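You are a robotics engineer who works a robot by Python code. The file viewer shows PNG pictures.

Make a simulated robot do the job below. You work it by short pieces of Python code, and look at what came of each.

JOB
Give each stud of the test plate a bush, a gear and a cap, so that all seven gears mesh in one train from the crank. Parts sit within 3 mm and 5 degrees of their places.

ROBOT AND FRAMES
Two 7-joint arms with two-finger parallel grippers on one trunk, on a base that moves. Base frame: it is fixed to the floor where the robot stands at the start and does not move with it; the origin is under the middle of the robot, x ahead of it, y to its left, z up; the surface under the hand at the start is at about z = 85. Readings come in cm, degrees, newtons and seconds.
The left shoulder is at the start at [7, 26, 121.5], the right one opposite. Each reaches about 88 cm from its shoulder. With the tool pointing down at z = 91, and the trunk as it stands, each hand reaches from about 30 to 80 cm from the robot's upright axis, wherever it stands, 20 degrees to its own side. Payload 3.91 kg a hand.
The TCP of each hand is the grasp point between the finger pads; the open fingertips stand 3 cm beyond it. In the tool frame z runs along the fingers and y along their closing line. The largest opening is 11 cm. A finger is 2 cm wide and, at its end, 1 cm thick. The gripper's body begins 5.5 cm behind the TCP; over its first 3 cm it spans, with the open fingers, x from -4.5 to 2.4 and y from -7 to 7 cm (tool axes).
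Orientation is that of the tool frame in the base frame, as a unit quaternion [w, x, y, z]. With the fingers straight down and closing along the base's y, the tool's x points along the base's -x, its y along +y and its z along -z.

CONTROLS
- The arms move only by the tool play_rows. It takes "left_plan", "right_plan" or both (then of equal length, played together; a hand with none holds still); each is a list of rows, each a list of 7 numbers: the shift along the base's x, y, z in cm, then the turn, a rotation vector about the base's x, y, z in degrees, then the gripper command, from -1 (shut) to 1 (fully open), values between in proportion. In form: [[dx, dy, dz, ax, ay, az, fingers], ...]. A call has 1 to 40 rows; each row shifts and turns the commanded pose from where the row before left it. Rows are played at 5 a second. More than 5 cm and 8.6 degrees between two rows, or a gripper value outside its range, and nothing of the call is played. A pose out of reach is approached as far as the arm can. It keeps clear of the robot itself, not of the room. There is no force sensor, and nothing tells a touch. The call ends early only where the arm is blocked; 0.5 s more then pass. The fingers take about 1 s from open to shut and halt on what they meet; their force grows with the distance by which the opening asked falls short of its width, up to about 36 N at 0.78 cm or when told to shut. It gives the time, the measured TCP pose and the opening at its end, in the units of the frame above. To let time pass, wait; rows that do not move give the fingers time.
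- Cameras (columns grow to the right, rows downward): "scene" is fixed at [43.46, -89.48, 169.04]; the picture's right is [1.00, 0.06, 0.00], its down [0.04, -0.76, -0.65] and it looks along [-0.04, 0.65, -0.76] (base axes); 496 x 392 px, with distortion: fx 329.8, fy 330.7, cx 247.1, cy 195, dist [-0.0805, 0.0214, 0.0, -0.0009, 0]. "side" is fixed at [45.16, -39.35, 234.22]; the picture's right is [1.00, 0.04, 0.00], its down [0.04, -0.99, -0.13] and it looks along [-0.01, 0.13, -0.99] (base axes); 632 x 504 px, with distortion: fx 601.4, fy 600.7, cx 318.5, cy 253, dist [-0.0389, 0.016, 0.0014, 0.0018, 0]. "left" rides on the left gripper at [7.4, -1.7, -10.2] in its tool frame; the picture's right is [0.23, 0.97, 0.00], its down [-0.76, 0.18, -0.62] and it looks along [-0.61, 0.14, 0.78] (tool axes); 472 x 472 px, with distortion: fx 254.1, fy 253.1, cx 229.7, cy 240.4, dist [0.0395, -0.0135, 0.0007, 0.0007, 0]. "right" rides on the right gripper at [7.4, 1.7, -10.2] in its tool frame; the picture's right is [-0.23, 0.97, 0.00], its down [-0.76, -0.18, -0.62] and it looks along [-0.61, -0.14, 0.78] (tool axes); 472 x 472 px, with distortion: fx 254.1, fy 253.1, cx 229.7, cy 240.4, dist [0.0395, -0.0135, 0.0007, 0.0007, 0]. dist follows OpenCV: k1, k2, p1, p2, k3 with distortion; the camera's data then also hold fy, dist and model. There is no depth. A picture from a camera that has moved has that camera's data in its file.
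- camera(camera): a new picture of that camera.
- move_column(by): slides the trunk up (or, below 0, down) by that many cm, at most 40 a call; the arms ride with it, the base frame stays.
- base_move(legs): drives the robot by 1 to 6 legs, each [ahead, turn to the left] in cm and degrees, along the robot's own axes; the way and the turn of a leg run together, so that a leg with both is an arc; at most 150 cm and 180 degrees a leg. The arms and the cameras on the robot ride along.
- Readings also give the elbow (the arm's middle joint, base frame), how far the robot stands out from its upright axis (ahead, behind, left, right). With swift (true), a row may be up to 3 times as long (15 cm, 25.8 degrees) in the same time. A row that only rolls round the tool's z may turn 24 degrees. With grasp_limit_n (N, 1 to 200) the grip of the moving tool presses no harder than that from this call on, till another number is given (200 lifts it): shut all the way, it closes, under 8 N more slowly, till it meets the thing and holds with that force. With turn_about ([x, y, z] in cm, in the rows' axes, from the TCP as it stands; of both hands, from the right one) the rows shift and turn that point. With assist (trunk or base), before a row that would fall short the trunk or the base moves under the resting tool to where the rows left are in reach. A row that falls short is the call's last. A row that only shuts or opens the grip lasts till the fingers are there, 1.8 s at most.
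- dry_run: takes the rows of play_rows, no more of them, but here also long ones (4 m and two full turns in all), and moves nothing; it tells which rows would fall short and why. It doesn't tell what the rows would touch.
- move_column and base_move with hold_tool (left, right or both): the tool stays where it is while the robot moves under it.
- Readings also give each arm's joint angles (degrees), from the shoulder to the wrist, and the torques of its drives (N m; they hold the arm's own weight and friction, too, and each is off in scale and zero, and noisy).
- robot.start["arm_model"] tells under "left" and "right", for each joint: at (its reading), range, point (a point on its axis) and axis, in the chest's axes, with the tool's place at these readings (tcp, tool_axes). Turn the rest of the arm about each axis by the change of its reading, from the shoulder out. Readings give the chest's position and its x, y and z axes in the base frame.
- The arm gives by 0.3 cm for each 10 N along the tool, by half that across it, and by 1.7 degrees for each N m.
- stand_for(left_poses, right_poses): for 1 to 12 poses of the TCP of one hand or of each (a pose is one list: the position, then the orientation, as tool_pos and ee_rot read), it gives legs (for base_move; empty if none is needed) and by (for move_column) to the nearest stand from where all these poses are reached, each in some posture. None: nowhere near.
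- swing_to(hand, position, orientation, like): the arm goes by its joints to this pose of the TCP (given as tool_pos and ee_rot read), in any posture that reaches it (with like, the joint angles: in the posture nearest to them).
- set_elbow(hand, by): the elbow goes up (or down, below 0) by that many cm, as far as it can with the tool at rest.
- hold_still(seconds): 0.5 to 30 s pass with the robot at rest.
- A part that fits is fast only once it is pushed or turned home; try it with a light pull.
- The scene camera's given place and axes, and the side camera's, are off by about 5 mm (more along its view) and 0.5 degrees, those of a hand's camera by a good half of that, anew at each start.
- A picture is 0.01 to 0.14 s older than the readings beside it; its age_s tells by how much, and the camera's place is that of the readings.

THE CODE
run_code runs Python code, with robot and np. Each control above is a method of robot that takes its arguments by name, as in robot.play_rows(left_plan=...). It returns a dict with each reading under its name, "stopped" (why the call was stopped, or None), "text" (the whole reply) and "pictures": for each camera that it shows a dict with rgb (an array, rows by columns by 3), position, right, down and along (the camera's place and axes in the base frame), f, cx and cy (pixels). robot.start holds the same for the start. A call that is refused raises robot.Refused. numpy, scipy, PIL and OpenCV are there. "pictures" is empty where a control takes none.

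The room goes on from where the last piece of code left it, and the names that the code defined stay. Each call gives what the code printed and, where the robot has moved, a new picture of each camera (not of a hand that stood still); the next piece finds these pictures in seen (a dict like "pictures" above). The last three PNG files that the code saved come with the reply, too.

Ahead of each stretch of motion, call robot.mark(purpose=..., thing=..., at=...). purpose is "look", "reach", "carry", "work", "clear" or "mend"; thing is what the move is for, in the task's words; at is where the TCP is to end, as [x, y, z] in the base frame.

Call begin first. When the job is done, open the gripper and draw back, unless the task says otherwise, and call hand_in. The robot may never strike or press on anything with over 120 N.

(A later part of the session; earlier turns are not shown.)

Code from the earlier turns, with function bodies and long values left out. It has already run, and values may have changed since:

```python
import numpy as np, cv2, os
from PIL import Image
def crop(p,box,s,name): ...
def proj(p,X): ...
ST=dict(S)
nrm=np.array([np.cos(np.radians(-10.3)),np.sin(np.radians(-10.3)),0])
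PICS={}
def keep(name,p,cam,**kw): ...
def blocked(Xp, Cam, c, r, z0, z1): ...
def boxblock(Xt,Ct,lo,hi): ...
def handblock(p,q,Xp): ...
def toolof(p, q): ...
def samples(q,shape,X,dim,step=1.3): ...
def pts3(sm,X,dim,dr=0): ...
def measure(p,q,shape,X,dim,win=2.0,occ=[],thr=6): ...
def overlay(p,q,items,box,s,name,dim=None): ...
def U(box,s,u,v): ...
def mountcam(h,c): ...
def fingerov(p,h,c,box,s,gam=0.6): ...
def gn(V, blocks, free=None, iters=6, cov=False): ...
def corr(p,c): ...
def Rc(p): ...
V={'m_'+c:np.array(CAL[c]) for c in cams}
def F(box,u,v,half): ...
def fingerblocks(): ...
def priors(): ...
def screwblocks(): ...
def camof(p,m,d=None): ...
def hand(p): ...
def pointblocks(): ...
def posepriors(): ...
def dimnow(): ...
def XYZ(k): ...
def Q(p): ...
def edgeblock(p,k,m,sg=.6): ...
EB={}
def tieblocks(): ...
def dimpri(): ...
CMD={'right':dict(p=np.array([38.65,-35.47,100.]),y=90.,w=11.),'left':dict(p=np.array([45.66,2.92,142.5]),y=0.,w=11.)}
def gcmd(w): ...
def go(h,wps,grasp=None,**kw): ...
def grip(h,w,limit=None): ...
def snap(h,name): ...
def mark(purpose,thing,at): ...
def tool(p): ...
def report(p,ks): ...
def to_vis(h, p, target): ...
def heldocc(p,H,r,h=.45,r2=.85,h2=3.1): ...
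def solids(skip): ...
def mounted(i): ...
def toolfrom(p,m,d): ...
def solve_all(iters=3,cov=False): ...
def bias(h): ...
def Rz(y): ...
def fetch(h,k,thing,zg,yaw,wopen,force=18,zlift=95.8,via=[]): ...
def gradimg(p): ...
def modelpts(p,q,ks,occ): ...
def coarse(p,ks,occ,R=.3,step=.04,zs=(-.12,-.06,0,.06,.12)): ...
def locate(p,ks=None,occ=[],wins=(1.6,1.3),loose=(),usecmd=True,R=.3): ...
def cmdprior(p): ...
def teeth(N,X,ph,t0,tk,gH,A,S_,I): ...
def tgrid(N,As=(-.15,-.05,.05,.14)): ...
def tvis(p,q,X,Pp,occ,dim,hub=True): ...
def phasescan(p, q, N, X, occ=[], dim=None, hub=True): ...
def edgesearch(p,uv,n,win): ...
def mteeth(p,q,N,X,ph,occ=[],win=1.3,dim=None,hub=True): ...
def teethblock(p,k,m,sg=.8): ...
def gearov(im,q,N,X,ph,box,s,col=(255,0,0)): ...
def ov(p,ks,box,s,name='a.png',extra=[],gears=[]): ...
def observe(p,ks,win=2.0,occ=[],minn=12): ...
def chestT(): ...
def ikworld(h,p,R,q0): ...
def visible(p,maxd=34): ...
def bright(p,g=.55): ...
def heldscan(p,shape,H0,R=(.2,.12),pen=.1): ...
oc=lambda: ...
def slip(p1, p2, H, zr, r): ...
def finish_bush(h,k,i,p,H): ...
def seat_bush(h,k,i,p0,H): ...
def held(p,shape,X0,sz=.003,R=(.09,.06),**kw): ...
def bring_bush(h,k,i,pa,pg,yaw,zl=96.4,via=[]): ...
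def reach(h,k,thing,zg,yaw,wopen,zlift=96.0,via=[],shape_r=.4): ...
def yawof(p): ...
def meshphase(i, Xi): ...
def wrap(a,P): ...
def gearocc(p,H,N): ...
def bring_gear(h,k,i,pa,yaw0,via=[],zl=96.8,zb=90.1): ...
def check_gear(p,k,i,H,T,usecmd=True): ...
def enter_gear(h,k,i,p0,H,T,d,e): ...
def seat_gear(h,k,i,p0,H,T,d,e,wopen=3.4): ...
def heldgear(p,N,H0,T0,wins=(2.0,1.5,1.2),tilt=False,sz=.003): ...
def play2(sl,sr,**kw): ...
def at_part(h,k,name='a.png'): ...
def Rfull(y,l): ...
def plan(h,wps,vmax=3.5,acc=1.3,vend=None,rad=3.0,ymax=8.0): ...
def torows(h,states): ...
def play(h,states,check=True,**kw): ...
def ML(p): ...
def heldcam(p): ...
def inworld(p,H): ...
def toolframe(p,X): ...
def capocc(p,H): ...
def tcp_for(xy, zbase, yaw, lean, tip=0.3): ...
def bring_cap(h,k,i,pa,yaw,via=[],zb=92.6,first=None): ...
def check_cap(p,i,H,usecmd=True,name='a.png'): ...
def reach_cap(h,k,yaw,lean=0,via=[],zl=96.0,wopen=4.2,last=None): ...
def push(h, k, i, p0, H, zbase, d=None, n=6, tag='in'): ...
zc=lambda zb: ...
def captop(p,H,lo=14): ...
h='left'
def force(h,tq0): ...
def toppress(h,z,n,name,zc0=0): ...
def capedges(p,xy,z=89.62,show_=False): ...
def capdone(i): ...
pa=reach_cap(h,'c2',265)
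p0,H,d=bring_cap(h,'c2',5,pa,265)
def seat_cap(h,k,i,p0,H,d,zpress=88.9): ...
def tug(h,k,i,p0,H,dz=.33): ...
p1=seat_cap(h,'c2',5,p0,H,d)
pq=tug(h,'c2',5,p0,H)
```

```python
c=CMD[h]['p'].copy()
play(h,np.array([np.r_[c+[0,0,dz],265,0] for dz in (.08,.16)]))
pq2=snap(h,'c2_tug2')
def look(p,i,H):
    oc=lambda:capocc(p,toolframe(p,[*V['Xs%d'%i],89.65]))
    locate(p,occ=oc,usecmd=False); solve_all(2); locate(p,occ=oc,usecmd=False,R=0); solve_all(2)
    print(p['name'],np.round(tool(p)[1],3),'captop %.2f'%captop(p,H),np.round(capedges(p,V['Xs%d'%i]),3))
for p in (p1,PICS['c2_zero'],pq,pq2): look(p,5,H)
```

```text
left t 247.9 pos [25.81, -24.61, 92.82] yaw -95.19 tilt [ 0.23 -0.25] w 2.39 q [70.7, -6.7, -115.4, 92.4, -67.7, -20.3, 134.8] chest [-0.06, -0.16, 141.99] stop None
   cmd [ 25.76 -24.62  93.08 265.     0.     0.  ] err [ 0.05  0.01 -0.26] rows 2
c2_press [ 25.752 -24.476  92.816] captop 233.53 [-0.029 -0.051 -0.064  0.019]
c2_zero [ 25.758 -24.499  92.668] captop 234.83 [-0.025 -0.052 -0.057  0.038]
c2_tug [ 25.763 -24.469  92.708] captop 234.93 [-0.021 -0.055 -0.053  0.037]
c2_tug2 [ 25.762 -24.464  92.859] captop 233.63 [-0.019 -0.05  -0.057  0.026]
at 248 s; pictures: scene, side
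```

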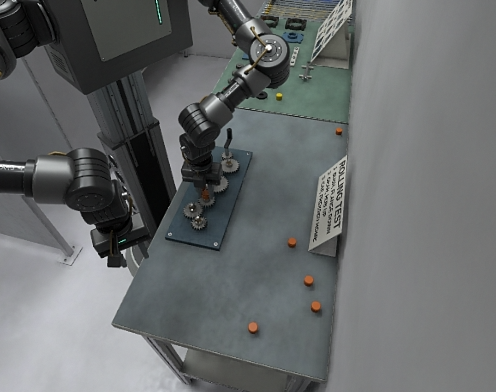

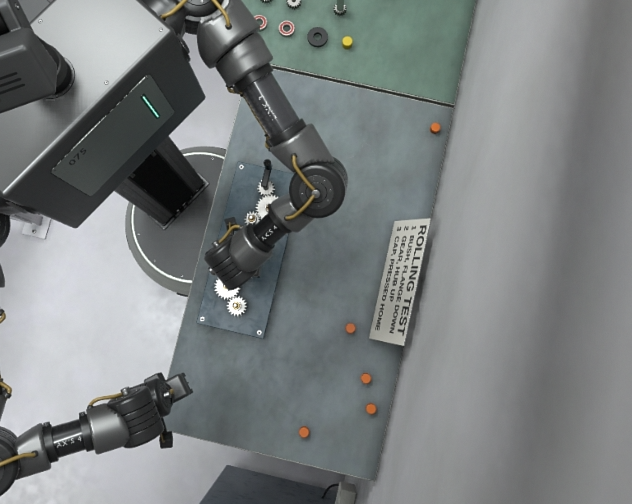

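```python
capdone(5)
print(V['Xc7'], 72.55-V['Xc7']@nrm[:2] if 'nrm' in globals() else None)
nw=np.array([np.cos(np.radians(-10.3)),np.sin(np.radians(-10.3)),0])
def simarm(h,states):
    q=np.array(ST[h+'_joint angles']); Rch,pc_=chestT()
    for s in states:
        q,err,mg,pts=ikworld(h,s[:3],Rfull(s[3],s[5]).as_matrix(),q); W=pts@Rch.T+pc_
        print(np.round(s,1),'q',np.round(q),'err %.1f mg %.0f'%(err,mg),'elbow',np.round(W[3]),'wall: el %.1f wr %.1f'%(72.55-W[3]@nw,72.55-W[5]@nw))
t=tcp_for(V['Xc7'],V['Dzt'][0],350,15,.4)-bias(h); upv=Rz(350)@np.array([-np.sin(np.radians(15)),0,np.cos(np.radians(15))]); pre=t+5*upv-1.5*nw
c=CMD[h]['p']
wps=[([c[0],c[1],96],None,3.4),(pre+[-3,-2,3],350,4.2,15),(pre,350,4.2,15),(t,350,4.2,15)]
S=plan(h,wps,rad=[1.2,4,2],vend=.4); simarm(h,S)
print(robot.dry_run(left_plan=torows(h,S))['text'])
```

```text
[72.34004692 14.26229858] 3.925840768270348
[ 25.8 -24.6  94.5 265.    1.6   0. ] q [  72.   -7. -114.   95.  -69.  -19.  137.] err 0.0 mg 15 elbow [ 44. -13. 130.] wall: el 26.6 wr 42.8
[ 27.  -23.5  96.  267.5   3.4   0.4] q [  74.   -4. -113.  100.  -71.  -20.  141.] err 0.0 mg 13 elbow [ 46. -12. 130.] wall: el 25.2 wr 41.8
[ 29.5 -21.2  96.  272.9   3.5   1.4] q [  74.    2. -113.  105.  -70.  -22.  145.] err 0.0 mg 14 elbow [ 49.  -9. 130.] wall: el 23.0 wr 39.9
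[ 32.  -18.8  96.1 278.2   3.5   2.3] q [  74.    8. -113.  109.  -69.  -25.  149.] err 0.0 mg 15 elbow [ 51.  -7. 130.] wall: el 21.2 wr 37.9
[ 34.5 -16.5  96.1 283.5   3.6   3.3] q [  74.   13. -114.  112.  -68.  -27.  151.] err 0.0 mg 16 elbow [ 53.  -3. 131.] wall: el 19.6 wr 36.1
[ 37.  -14.1  96.1 288.8   3.6   4.2] q [  74.   19. -114.  115.  -67.  -29.  153.] err 0.0 mg 17 elbow [ 55.  -0. 131.] wall: el 18.4 wr 34.3
[ 39.5 -11.8  96.1 294.1   3.7   5.1] q [  74.   25. -114.  117.  -66.  -31.  153.] err 0.0 mg 18 elbow [ 57.   3. 131.] wall: el 17.5 wr 32.5
[ 42.1  -9.4  96.1 299.5   3.7   6.1] q [  74.   31. -115.  118.  -64.  -33.  153.] err 0.0 mg 19 elbow [ 58.   7. 131.] wall: el 17.0 wr 30.8
[ 44.6  -7.1  96.2 304.8   3.8   7. ] q [  74.   37. -115.  119.  -62.  -34.  153.] err 0.0 mg 19 elbow [ 59.  11. 132.] wall: el 16.9 wr 29.1
[ 47.1  -4.8  96.2 310.1   3.8   8. ] q [  74.   42. -115.  119.  -59.  -34.  151.] err 0.0 mg 21 elbow [ 59.  15. 133.] wall: el 17.2 wr 27.4
[ 49.6  -2.4  96.2 315.4   3.9   8.9] q [  74.   48. -114.  119.  -57.  -34.  150.] err 0.0 mg 22 elbow [ 59.  18. 133.] wall: el 17.8 wr 25.7
[ 5.210e+01 -1.000e-01  9.620e+01  3.207e+02  3.900e+00  9.800e+00] q [  74.   53. -114.  117.  -54.  -34.  148.] err 0.0 mg 24 elbow [ 59.  22. 134.] wall: el 18.7 wr 24.1
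[ 54.6   2.3  96.2 326.    4.   10.8] q [  74.   58. -114.  116.  -52.  -33.  147.] err 0.0 mg 25 elbow [ 58.  24. 134.] wall: el 19.7 wr 22.4
[ 57.1   4.6  96.3 331.4   4.   11.7] q [  74.   62. -114.  114.  -50.  -32.  146.] err 0.0 mg 26 elbow [ 58.  27. 135.] wall: el 20.8 wr 20.8
[ 59.7   6.9  96.3 336.7   4.1  12.6] q [  74.   65. -114.  111.  -48.  -30.  145.] err 0.0 mg 27 elbow [ 57.  29. 136.] wall: el 21.8 wr 19.1
[ 62.2   9.3  96.3 342.    4.1  13.6] q [  73.   68. -113.  108.  -46.  -28.  145.] err 0.0 mg 27 elbow [ 56.  31. 136.] wall: el 22.7 wr 17.5
[ 64.7  11.6  96.2 347.    4.2  14.5] q [  73.   70. -113.  104.  -44.  -26.  145.] err 0.0 mg 27 elbow [ 56.  32. 136.] wall: el 23.5 wr 15.7
[ 67.2  13.6  95.1 350.    4.2  15. ] q [  72.   70. -113.   98.  -41.  -23.  142.] err 0.0 mg 30 elbow [ 55.  32. 136.] wall: el 23.8 wr 13.8
[ 69.2  14.6  92.7 350.    4.2  15. ] q [  69.   68. -114.   90.  -37.  -19.  139.] err 0.0 mg 33 elbow [ 56.  31. 135.] wall: el 23.4 wr 11.9
[ 70.5  14.5  90.6 350.    4.2  15. ] q [  67.   65. -115.   84.  -33.  -17.  137.] err 0.0 mg 32 elbow [ 56.  30. 134.] wall: el 22.7 wr 10.7
[ 71.3  14.4  89.2 350.    4.2  15. ] q [  65.   63. -115.   80.  -32.  -15.  137.] err 0.0 mg 32 elbow [ 56.  29. 133.] wall: el 22.3 wr 9.8
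[ 71.7  14.3  88.5 350.    4.2  15. ] q [  64.   62. -115.   78.  -31.  -14.  136.] err 0.0 mg 32 elbow [ 56.  28. 132.] wall: el 22.1 wr 9.5
every row is in reach
at 248 s; pictures: scene, side
```

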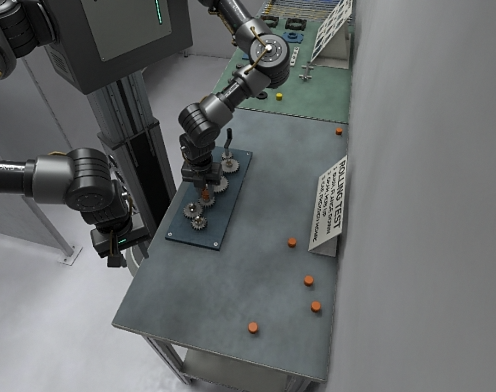

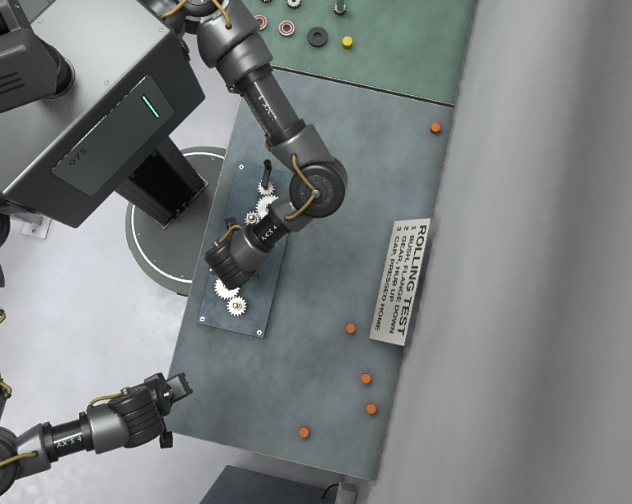

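```python
def simarm(h,states,every=3):
    q=np.array(ST[h+'_joint angles']); Rch,pc_=chestT(); np.set_printoptions(suppress=True,linewidth=200)
    for j,s in enumerate(states):
        q,err,mg,pts=ikworld(h,s[:3],Rfull(s[3],s[5]).as_matrix(),q); W=pts@Rch.T+pc_
        if j%every==0 or j==len(states)-1: print(np.round(s,1),'q',np.round(q),'err %.1f mg %.0f'%(err,mg),'elbow',np.round(W[3]),'wall: el %.1f wr %.1f'%(72.55-W[3]@nw,72.55-W[5]@nw))
for yw in (350,300,265,380):
    e=tcp_for(V['Xs6'],89.62,yw,15,.4)
    S2=np.vstack([np.linspace(np.r_[CMD[h]['p'],265,0,0],np.r_[e+[0,0,2],yw,0,15],10),np.r_[e,yw,0,15]])
    simarm(h,S2,20); print(yw,robot.dry_run(left_plan=torows(h,S2))['text'])
```

```text
[ 25.8 -24.6  93.1 265.    0.    0. ] q [  71.   -7. -115.   93.  -68.  -20.  135.] err 0.0 mg 16 elbow [ 44. -13. 129.] wall: el 27.0 wr 42.8
[ 21.4 -28.7  93.2 350.    0.   15. ] q [  12.  -16.  -43.   85.  -62. -111.  135.] err 0.0 mg 4 elbow [ 21.  -1. 107.] wall: el 51.8 wr 51.2
350 left hand would fall short: row 6, 7, 8, 9, 10, 11 (row 6: joint 5, 7 at its end (1 is at the shoulder); short by 0.7 cm and 9.0 degrees; another posture of the arm reaches the last pose; with assist the robot looks for a place from which the rows are in reach)
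[ 25.8 -24.6  93.1 265.    0.    0. ] q [  71.   -7. -115.   93.  -68.  -20.  135.] err 0.0 mg 16 elbow [ 44. -13. 129.] wall: el 27.0 wr 42.8
[ 21.8 -28.3  93.2 300.    0.   15. ] q [  58.  -10. -102.   91.  -81.  -47.  171.] err 0.0 mg 1 elbow [ 40. -12. 122.] wall: el 31.5 wr 49.2
300 left hand would fall short: row 10 (row 10: joint 5, 7 at its end (1 is at the shoulder); short by 0.4 cm and 2.0 degrees; another posture of the arm reaches the last pose; with assist the robot looks for a place from which the rows are in reach)
[ 25.8 -24.6  93.1 265.    0.    0. ] q [  71.   -7. -115.   93.  -68.  -20.  135.] err 0.0 mg 16 elbow [ 44. -13. 129.] wall: el 27.0 wr 42.8
[ 22.2 -28.2  93.2 265.    0.   15. ] q [  68.   -7. -115.   97.  -58.  -35.  133.] err 0.0 mg 16 elbow [ 44. -12. 127.] wall: el 27.5 wr 46.1
265 every row is in reach
[ 25.8 -24.6  93.1 265.    0.    0. ] q [  71.   -7. -115.   93.  -68.  -20.  135.] err 0.0 mg 16 elbow [ 44. -13. 129.] wall: el 27.0 wr 42.8
[ 21.5 -29.1  93.2 380.    0.   15. ] q [  14.  -16.  -49.   82.  -35. -113.  145.] err 0.0 mg 2 elbow [ 22.  -1. 108.] wall: el 50.4 wr 50.5
380 left hand would fall short: row 5, 6, 7, 8, 9, 10, 11 (row 5: joint 5, 7 at its end (1 is at the shoulder); short by 0.6 cm and 11.0 degrees; the last pose is in reach with the trunk moved by -70.0 cm; with assist the robot looks for a place from which the rows are in reach)
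at 248 s; pictures: scene, side
```

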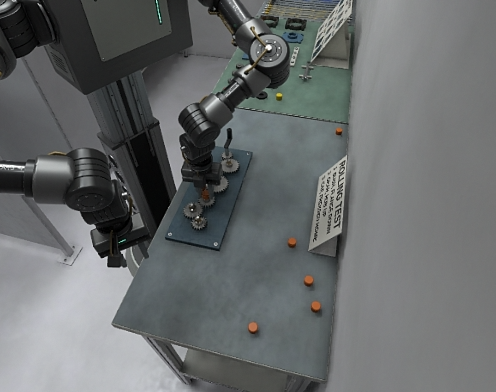

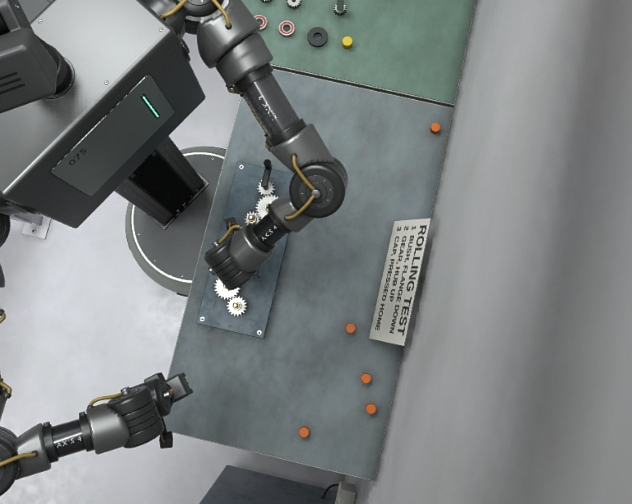

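```python
e=tcp_for(V['Xs6'],89.62,260,15,.4)
S2=np.vstack([S[1::2],S[-1],np.r_[pre,350,0,15],np.linspace(np.r_[pre+[-3,-2,3],350,0,15],np.r_[e+[0,0,3],260,0,15],14),np.r_[e,260,0,15]])
simarm(h,S2[11:],2); txt=robot.dry_run(left_plan=torows(h,S2))['text']; print(txt)
if 'every row' in txt:
    mark('clear','cap',CMD[h]['p']+[0,0,3]); grip(h,3.4,limit=200)
    mark('reach','cap',t); c=CMD[h]['p']
    go(h,[([c[0],c[1],96],None,3.4),(pre+[-3,-2,3],350,4.2,15),(pre,350,4.2,15)],rad=[1.2,4],vend=.6)
    print(ST['left_elbow'])
    pa=snap(h,'c7_pre'); g=locate(pa,loose=('c7',)); solve_all(); report(pa,g)
    im=ov(bright(pa),g,(0,0,472,472),2,None)
    q=Q(pa); tw=np.array([-nw[1],nw[0],0])
    for s_ in np.arange(10,45,.5):
        u=proj(q,[72.55*nw+s_*tw+[0,0,84.95]])[0]
        if np.abs(u).max()<1000: cv2.circle(im,(int(2*u[0]+.5),int(2*u[1]+.5)),1,(255,0,0),-1)
    Image.fromarray(im).save('a.png')
```

```text
[ 71.7  14.3  88.5 350.    4.2  15. ] q [  65.   62. -116.   78.  -31.  -14.  137.] err 0.0 mg 31 elbow [ 56.  28. 132.] wall: el 22.1 wr 9.5
[ 66.   12.8  96.3 350.    0.   15. ] q [  74.   71. -114.  102.  -44.  -25.  145.] err 0.0 mg 27 elbow [ 55.  32. 137.] wall: el 23.8 wr 14.8
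[ 59.2   6.5  96.3 336.2   0.   15. ] q [  73.   65. -115.  113.  -46.  -33.  145.] err 0.0 mg 27 elbow [ 57.  29. 135.] wall: el 21.8 wr 20.2
[ 52.5   0.2  96.3 322.3   0.   15. ] q [  73.   55. -115.  120.  -49.  -40.  147.] err 0.0 mg 24 elbow [ 58.  23. 134.] wall: el 19.3 wr 25.3
[ 45.8  -6.1  96.3 308.5   0.   15. ] q [  72.   41. -116.  123.  -55.  -44.  151.] err 0.0 mg 21 elbow [ 59.  14. 132.] wall: el 17.4 wr 30.1
[ 39.1 -12.4  96.2 294.6   0.   15. ] q [  72.   27. -116.  122.  -61.  -45.  153.] err 0.0 mg 19 elbow [ 57.   5. 130.] wall: el 17.7 wr 34.7
[ 32.3 -18.7  96.2 280.8   0.   15. ] q [  72.   13. -114.  116.  -63.  -41.  149.] err 0.0 mg 21 elbow [ 53.  -3. 129.] wall: el 20.2 wr 39.2
[ 25.6 -25.   96.2 266.9   0.   15. ] q [  71.    0. -113.  107.  -63.  -36.  139.] err 0.0 mg 21 elbow [ 47. -10. 129.] wall: el 24.1 wr 43.5
[ 22.2 -28.2  93.2 260.    0.   15. ] q [  68.   -5. -114.   97.  -57.  -34.  126.] err 0.0 mg 18 elbow [ 44. -12. 127.] wall: el 27.1 wr 45.7
every row is in reach
left t 248.7 pos [25.91, -24.57, 92.98] yaw -95.19 tilt [ 0.15 -0.33] w 3.39 q [70.8, -6.7, -115.3, 92.6, -67.8, -20.3, 134.9] chest [-0.07, -0.15, 142.0] stop None
   cmd [ 25.76 -24.62  93.08 265.     3.4    0.  ] err [ 0.15  0.05 -0.1 ] rows 1
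left t 253.4 pos [69.09, 14.84, 93.09] yaw -10.02 tilt [14.75 -2.08] w 4.2 q [68.8, 68.9, -113.0, 91.4, -37.7, -20.4, 138.9] chest [-0.07, -0.03, 142.05] stop None
   cmd [ 68.97  14.81  93.32 350.     4.2   15.  ] err [ 0.12  0.03 -0.23] rows 20
[55.82, 31.85, 135.26]
c7_pre tool(vis) [68.841 14.894 93.206] yaw -10.11 tilt [14.76 -2.08] d [-0.04 -0.06 -0.04  0.05 -0.    0.01]
   c7 [72.375 14.262] n 69 med 0.12
at 253 s; pictures: scene, left, side, a.png
```

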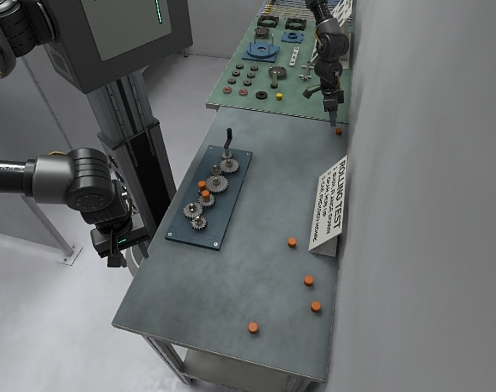

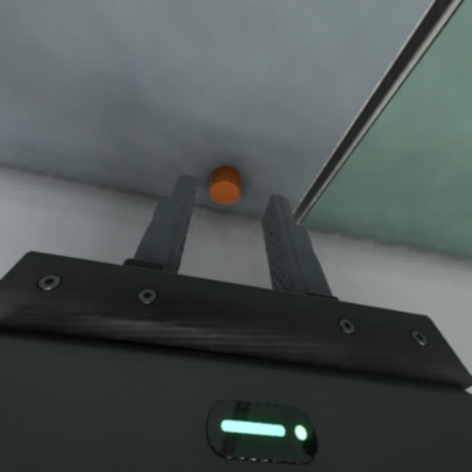

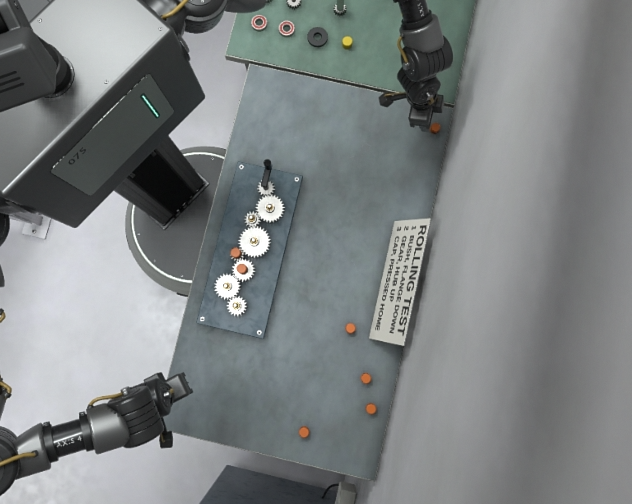

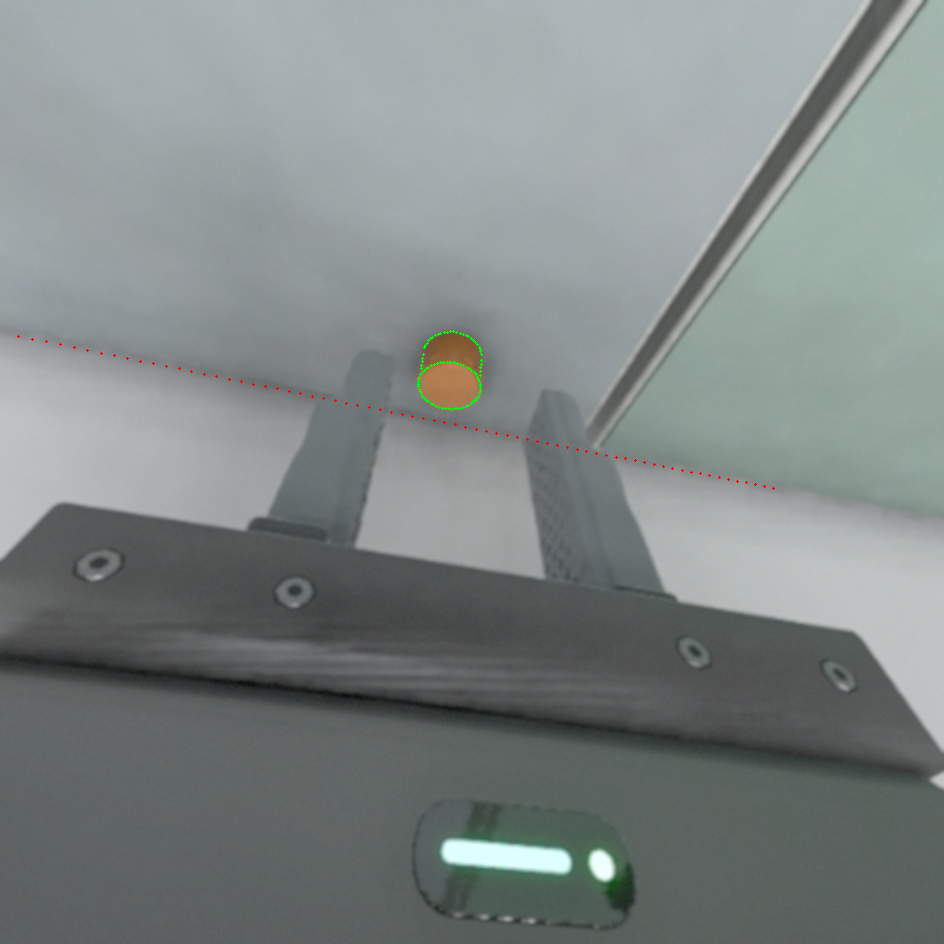

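```python
t=tcp_for(V['Xc7'],V['Dzt'][0],350,15,.45)-bias(h)
go(h,[(t,350,4.2,15)],vend=.4)
pa=at_part(h,'c7','c.png')
r=robot.camera(camera='scene'); crop(r['pictures']['scene'],(280,0,400,160),6,'b.png')
```

```text
left t 254.7 pos [71.8, 14.24, 88.29] yaw -10.02 tilt [14.75 -2.08] w 4.2 q [64.9, 61.7, -115.6, 77.9, -31.1, -14.0, 136.9] chest [0.08, -0.06, 141.79] stop None
   cmd [ 71.74  14.32  88.55 350.     4.2   15.  ] err [ 0.06 -0.08 -0.26] rows 4
c7_at tool(vis) [71.712 14.364 88.365] yaw -10.14 tilt [14.73 -2.02] d [-0.06 -0.13  0.02  0.03 -0.02 -0.  ]
   c7 [72.374 14.275] n 91 med 0.11
   part in tool [ 0.666 -0.008 -3.434]
at 255 s; pictures: scene, left, side, c.png, b.png
```

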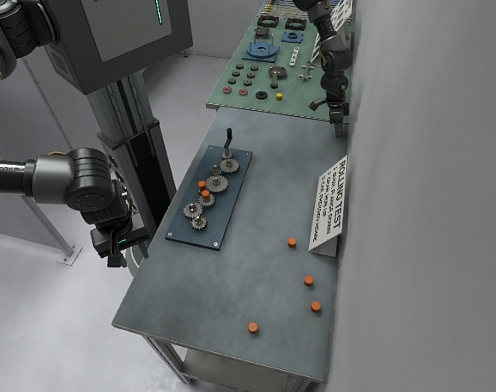

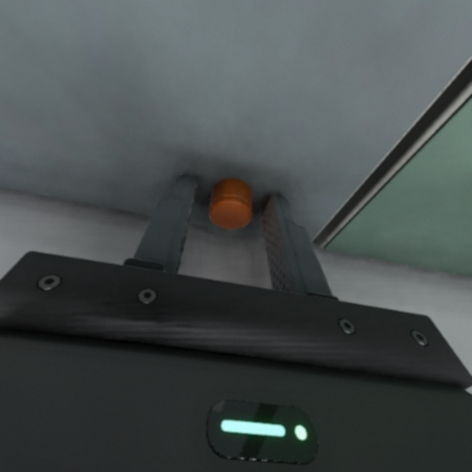

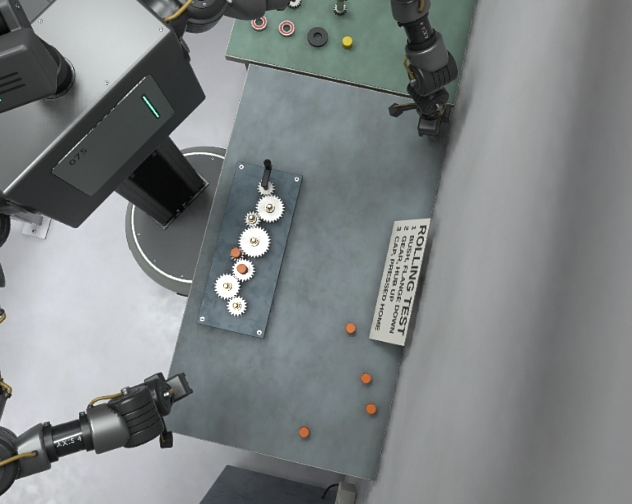

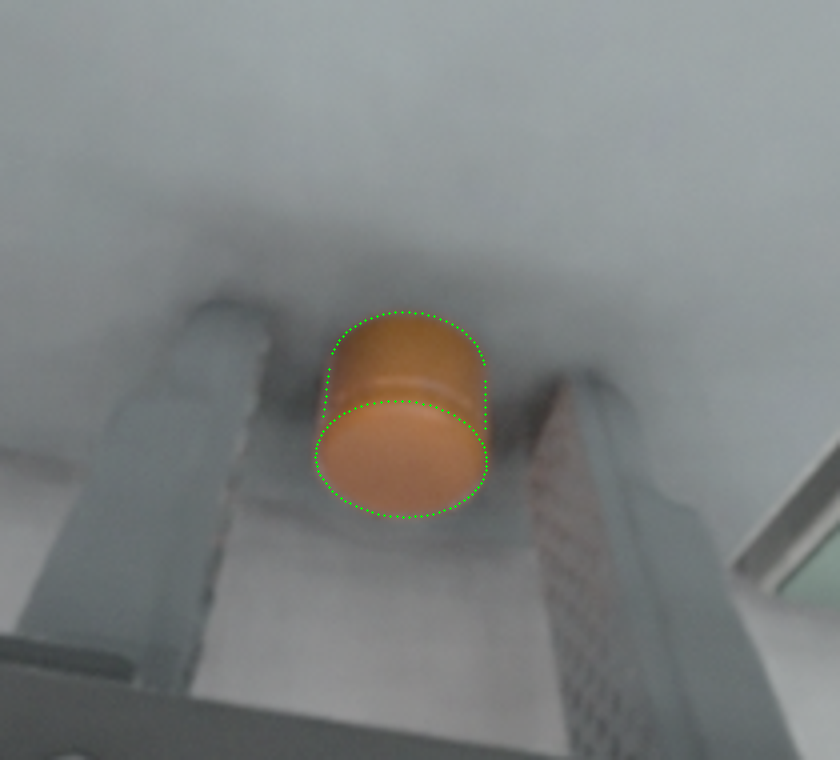

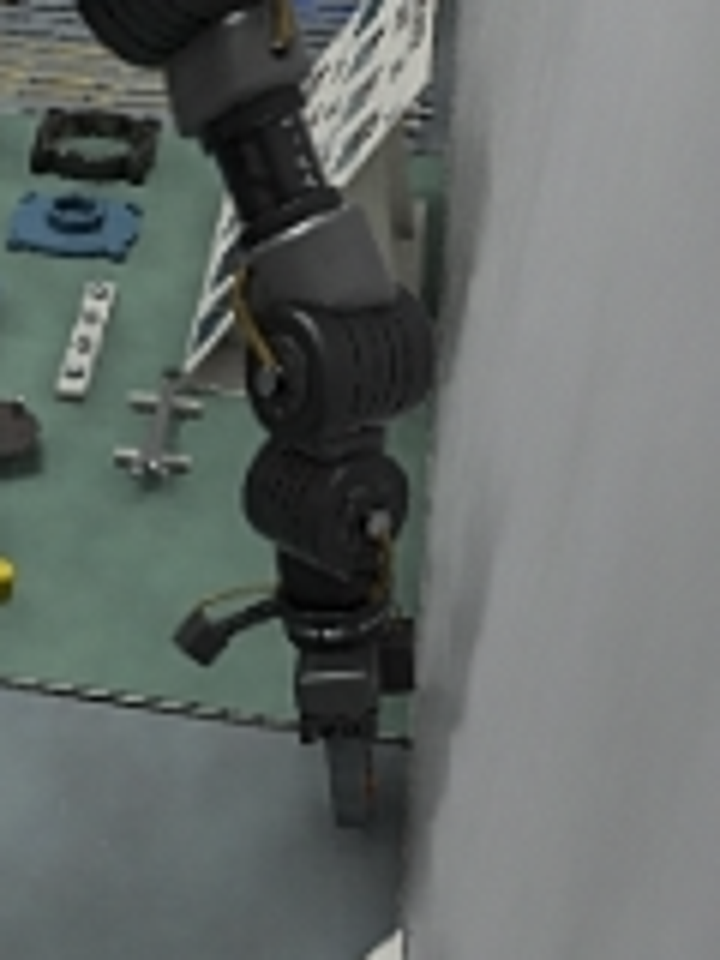

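```python
c=CMD[h]['p']; f=c-4.5*nw; f[2]=96.0
p0,H,d=bring_cap(h,'c7',6,pa,260,first=f)
print(captop(PICS['c7_grip'],H),captop(p0,H))
```

```text
left t 255.5 pos [71.84, 14.23, 88.26] yaw -10.02 tilt [14.64 -2.07] w 2.24 q [64.8, 61.6, -115.6, 77.7, -31.1, -13.9, 136.9] chest [0.08, -0.07, 141.79] stop None
   cmd [ 71.74  14.32  88.55 350.     0.    15.  ] err [ 0.1  -0.09 -0.29] rows 1
  held cap [ 0.636  0.009 -3.434] tilt [0. 0.] n 54 med 0.12
left t 260.5 pos [22.36, -28.2, 94.79] yaw -100.21 tilt [ -2.2  -14.73] w 2.24 q [69.6, -5.6, -112.7, 98.9, -60.5, -33.7, 129.4] chest [0.13, -0.08, 141.73] stop None
   cmd [ 22.27 -28.28  94.92 260.     0.    15.  ] err [ 0.09  0.08 -0.13] rows 23
  slip [ 0.54  0.2  -1.2 ]
c7_over tool(vis) [ 22.263 -28.1    94.808] yaw -100.33 tilt [ -2.22 -14.84] d [-0.05 -0.16 -0.1  -0.06  0.04  0.04]
   scrB [ 30.423 -39.571] n 18 med 0.32
   gE_m [ 25.821 -24.611] n 24 med 0.20
   gC_m [ 22.148 -28.814] n 115 med 0.24
cap base [ 22.186 -28.743  91.377] diff [-0.065 -0.106] tool-cmd-bias [ 0.04   0.118 -0.093]
227.4820368041685 228.08203680416847
at 261 s; pictures: scene, left, side, a.png
```

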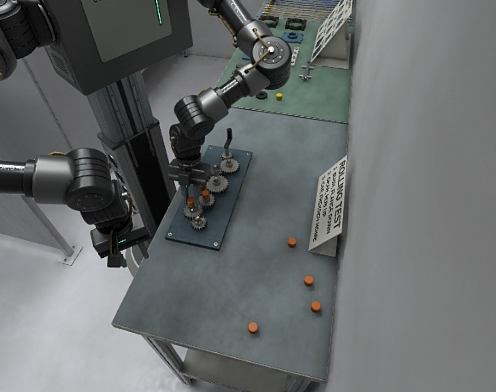

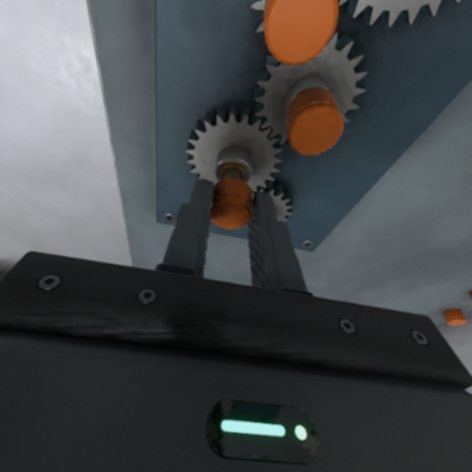

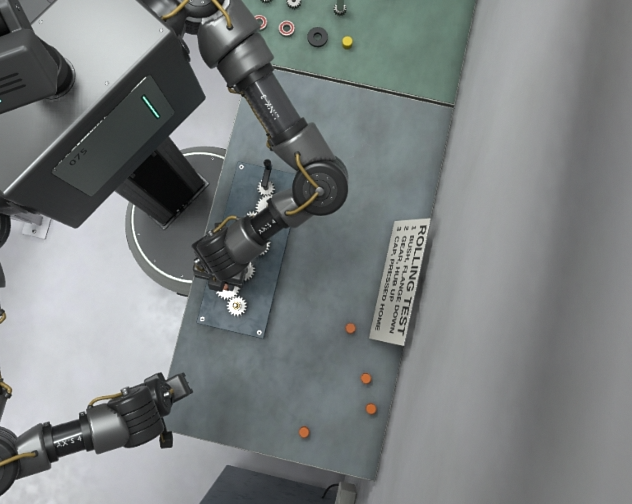

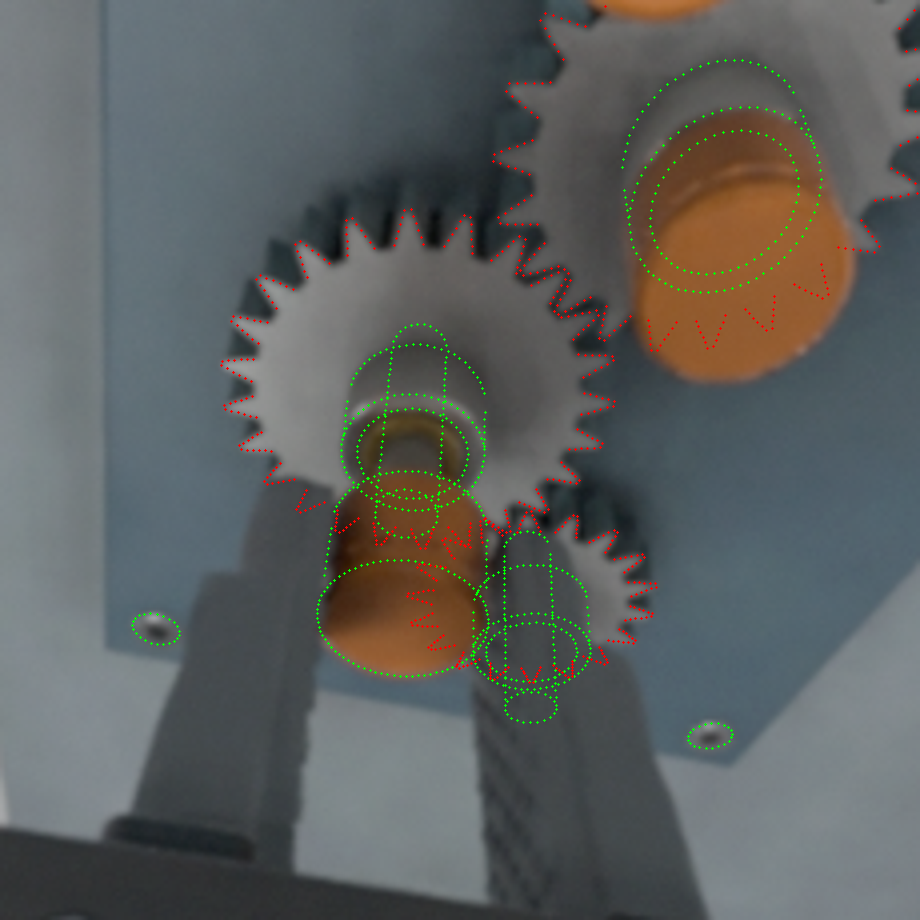

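```python
Hn=held(p0,'cap',H,R=(.08,.04)); print(H,Hn, np.round(capedges(p0,inworld(p0,H)[:2],inworld(p0,H)[2]),3), np.round(capedges(PICS['c7_grip'],inworld(PICS['c7_grip'],H)[:2],inworld(PICS['c7_grip'],H)[2]),3))
H=(H+Hn)/2; d=V['Xs6']-inworld(p0,H)[:2]; print(d)
if np.linalg.norm(Hn-H)<.05: p1=seat_cap(h,'c7',6,p0,H,d)
```

```text
held cap [ 0.647 -0.004 -3.434] tilt [-0.  0.] n 52 med 0.21
[ 0.63626793  0.0102665  -3.43385676] [ 0.64735906 -0.00421612 -3.43376557] [-0.017 -0.03  -0.024  0.006] [-0.038 -0.023 -0.061  0.003]
[-0.05642936 -0.10203505]
left t 261.8 pos [22.29, -28.3, 93.66] yaw -100.21 tilt [ -2.2  -14.73] w 2.24 q [68.7, -5.9, -114.2, 96.9, -58.1, -33.7, 127.4] chest [0.05, -0.1, 141.93] stop None
   cmd [ 22.22 -28.39  93.79 260.     0.    15.  ] err [ 0.07  0.09 -0.13] rows 4
c7_in tool(vis) [ 22.235 -28.225  93.663] yaw -100.31 tilt [ -2.24 -14.88] d [-0.05 -0.18 -0.05 -0.13  0.04 -0.04]
   scrB [ 30.424 -39.571] n 17 med 0.43
   gE_m [ 25.822 -24.611] n 28 med 0.23
   gC_m [ 22.148 -28.815] n 76 med 0.30
cap base [ 22.149 -28.875  90.232] diff [-0.027  0.025] tool-cmd-bias [ 0.068  0.097 -0.113]
  >> asked 90.25 got 90.23 lag -0.02 slip px 0.00 [15.8, -2.6, 8.37, 0.93, 0.48, -0.03, -0.19]
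left t 263.0 pos [22.26, -28.35, 93.13] yaw -100.03 tilt [ -2.36 -15.03] w 2.24 q [67.8, -5.6, -114.4, 95.9, -56.8, -34.1, 125.7] chest [-0.13, 0.11, 141.94] stop None
   cmd [ 22.2  -28.37  92.44 260.     0.    15.  ] err [0.06 0.02 0.69] rows 4
c7_press tool(vis) [ 22.16  -28.077  93.03 ] yaw -100.22 tilt [ -2.23 -14.95] d [ 0.   -0.13 -0.06  0.08  0.02 -0.06]
   scrB [ 30.425 -39.573] n 12 med 0.23
   gE_m [ 25.822 -24.612] n 21 med 0.15
cap base [ 22.073 -28.731  89.599] diff [ 0.049 -0.12 ] tool-cmd-bias [0.008 0.231 0.602]
  >> asked 88.90 got 89.60 lag 0.70 slip px 0.00 [10.39, 0.22, 3.02, -1.33, -0.57, 0.52, -0.05]
  edges [-0.139 -0.058  0.062  0.027]
at 263 s; pictures: scene, left, side, a.png
```

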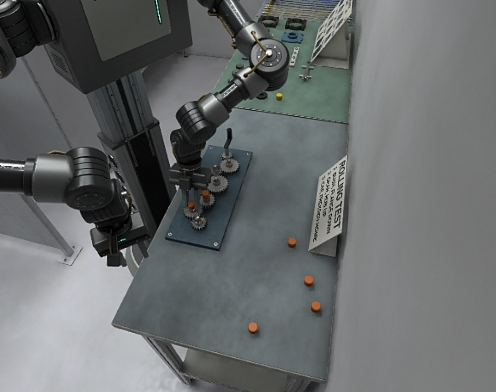

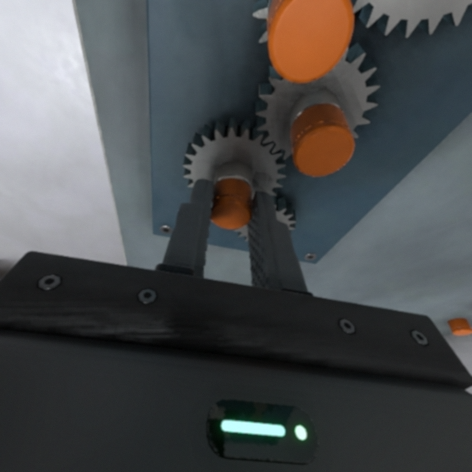

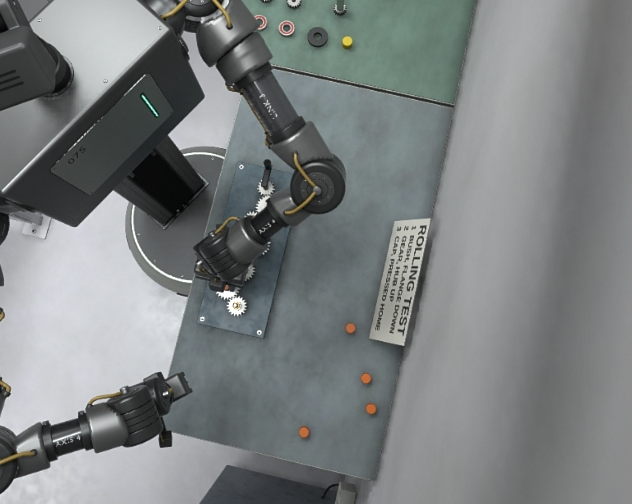

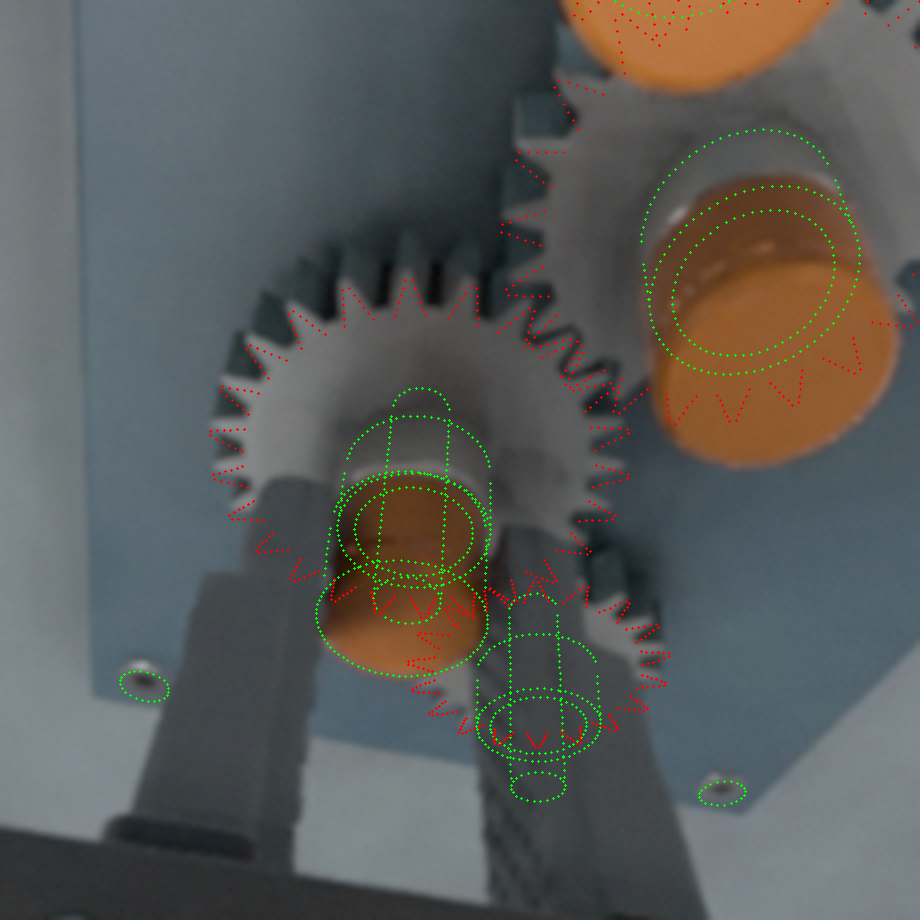

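```python
def relocate(p,pref,i,wins=(2.5,1.8,1.3)):
    for e in [e for e in EB if e[0]==p['name']]: EB.pop(e)
    V['d_'+p['name']]=V['d_'+pref['name']].copy()
    oc=lambda:capocc(p,toolframe(p,[*V['Xs%d'%i],89.65]))
    g=locate(p,occ=oc,usecmd=False,R=0,wins=wins); solve_all(2); g=locate(p,occ=oc,usecmd=False,R=0); solve_all(2); report(p,g)
    print(p['name'],np.round(tool(p)[1],3),'foot',np.round(inworld(p,H),3),'captop %.2f'%captop(p,H),np.round(capedges(p,V['Xs%d'%i]),3))
relocate(p1,PICS['c7_in'],6)
ov(bright(p1,.7),visible(p1),(130,60,360,290),4,'a.png',extra=[('cap',inworld(p1,H))]); print(V['Xs6'])
```

```text
c7_press tool(vis) [ 22.19  -28.201  93.088] yaw -100.25 tilt [ -2.23 -15.01] d [ 0.03 -0.02  0.    0.01 -0.01 -0.04]
   scrB [ 30.424 -39.573] n 14 med 0.13
   gE_m [ 25.821 -24.611] n 24 med 0.28
c7_press [ 22.19  -28.201  93.088] foot [ 22.103 -28.859  89.659] captop 228.01 [ 0.023 -0.049 -0.11  -0.001]
[ 22.12175269 -28.8510043 ]
at 263 s; pictures: a.png
```

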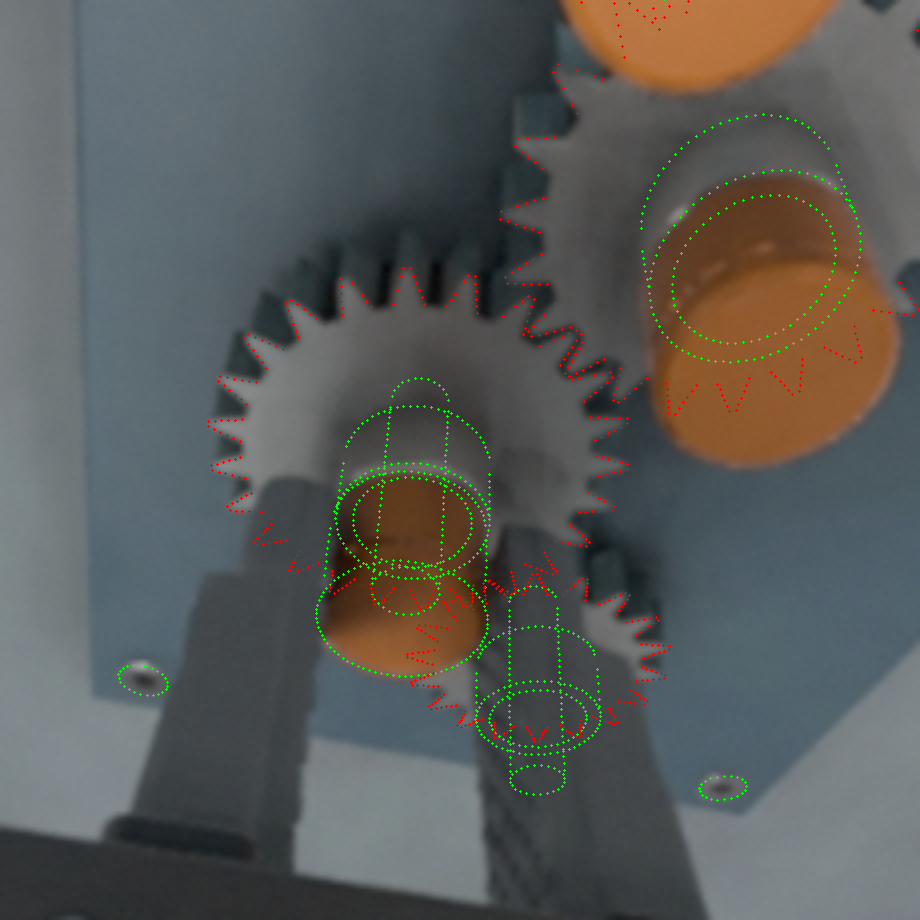

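```python
def tug(h,k,i,p0,H,pref,dz=.48):
    c=CMD[h]; zs=p0['cmd']['p'][2]+inworld(pref,H)[2]-inworld(p0,H)[2]; xy=c['p'][:2]; z0=c['p'][2]; y=c['y']
    play(h,np.array([np.r_[xy,z,y,0] for z in ((z0+zs-.25)/2,zs-.25)]))
    grip(h,0,limit=1); pz=snap(h,k+'_zero')
    play(h,np.array([np.r_[xy,zs-.25+dz*f,y,0] for f in (.3,.58,.82,1)])); pq=snap(h,k+'_tug')
    for p in (pz,pq): relocate(p,pref,i)
    Image.fromarray(np.hstack([np.array(Image.fromarray(bright(p,.7)['rgb']).crop((180,140,290,260)).resize((660,720),Image.BICUBIC)) for p in (pz,pq)])).save('a.png')
    return pq
pq=tug(h,'c7',6,p0,H,p1)
```

```text
left t 263.6 pos [22.26, -28.35, 93.13] yaw -100.18 tilt [ -2.47 -15.09] w 2.24 q [67.9, -5.5, -114.3, 96.3, -57.1, -34.3, 126.0] chest [-0.02, 0.07, 141.85] stop None
   cmd [ 22.2  -28.37  92.95 260.     0.    15.  ] err [0.06 0.02 0.18] rows 2
left t 264.5 pos [22.27, -28.44, 92.84] yaw -100.38 tilt [ -2.23 -14.88] w 2.38 q [67.7, -5.6, -114.4, 96.0, -57.0, -34.3, 125.7] chest [-0.02, 0.08, 141.87] stop None
   cmd [ 22.2  -28.37  92.95 260.     0.    15.  ] err [ 0.07 -0.07 -0.11] rows 1
left t 265.6 pos [22.32, -28.37, 93.12] yaw -100.20 tilt [ -2.28 -14.8 ] w 2.39 q [67.8, -5.6, -114.1, 96.3, -57.5, -34.2, 126.2] chest [-0.06, -0.05, 141.93] stop None
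   cmd [ 22.2  -28.37  93.43 260.     0.    15.  ] err [ 0.12  0.   -0.31] rows 4
c7_zero tool(vis) [ 22.223 -28.192  92.958] yaw -100.39 tilt [ -2.3  -14.93] d [ 0.06 -0.03  0.05 -0.07  0.01  0.02]
   scrB [ 30.424 -39.572] n 12 med 0.23
   gE_m [ 25.821 -24.611] n 23 med 0.21
   gC_m [ 22.147 -28.813] n 18 med 0.19
c7_zero [ 22.223 -28.192  92.958] foot [ 22.133 -28.845  89.528] captop 230.31 [ 0.058 -0.029 -0.126 -0.015]
c7_tug tool(vis) [ 22.216 -28.21   93.143] yaw -100.33 tilt [ -2.29 -14.88] d [-0.04 -0.03  0.03 -0.02 -0.05  0.03]
   scrB [ 30.425 -39.572] n 13 med 0.20
   gE_m [ 25.821 -24.611] n 23 med 0.27
   gC_m [ 22.147 -28.813] n 21 med 0.17
c7_tug [ 22.216 -28.21   93.143] foot [ 22.127 -28.86   89.712] captop 227.61 [ 0.048 -0.026 -0.127 -0.026]
at 266 s; pictures: scene, side, a.png
```

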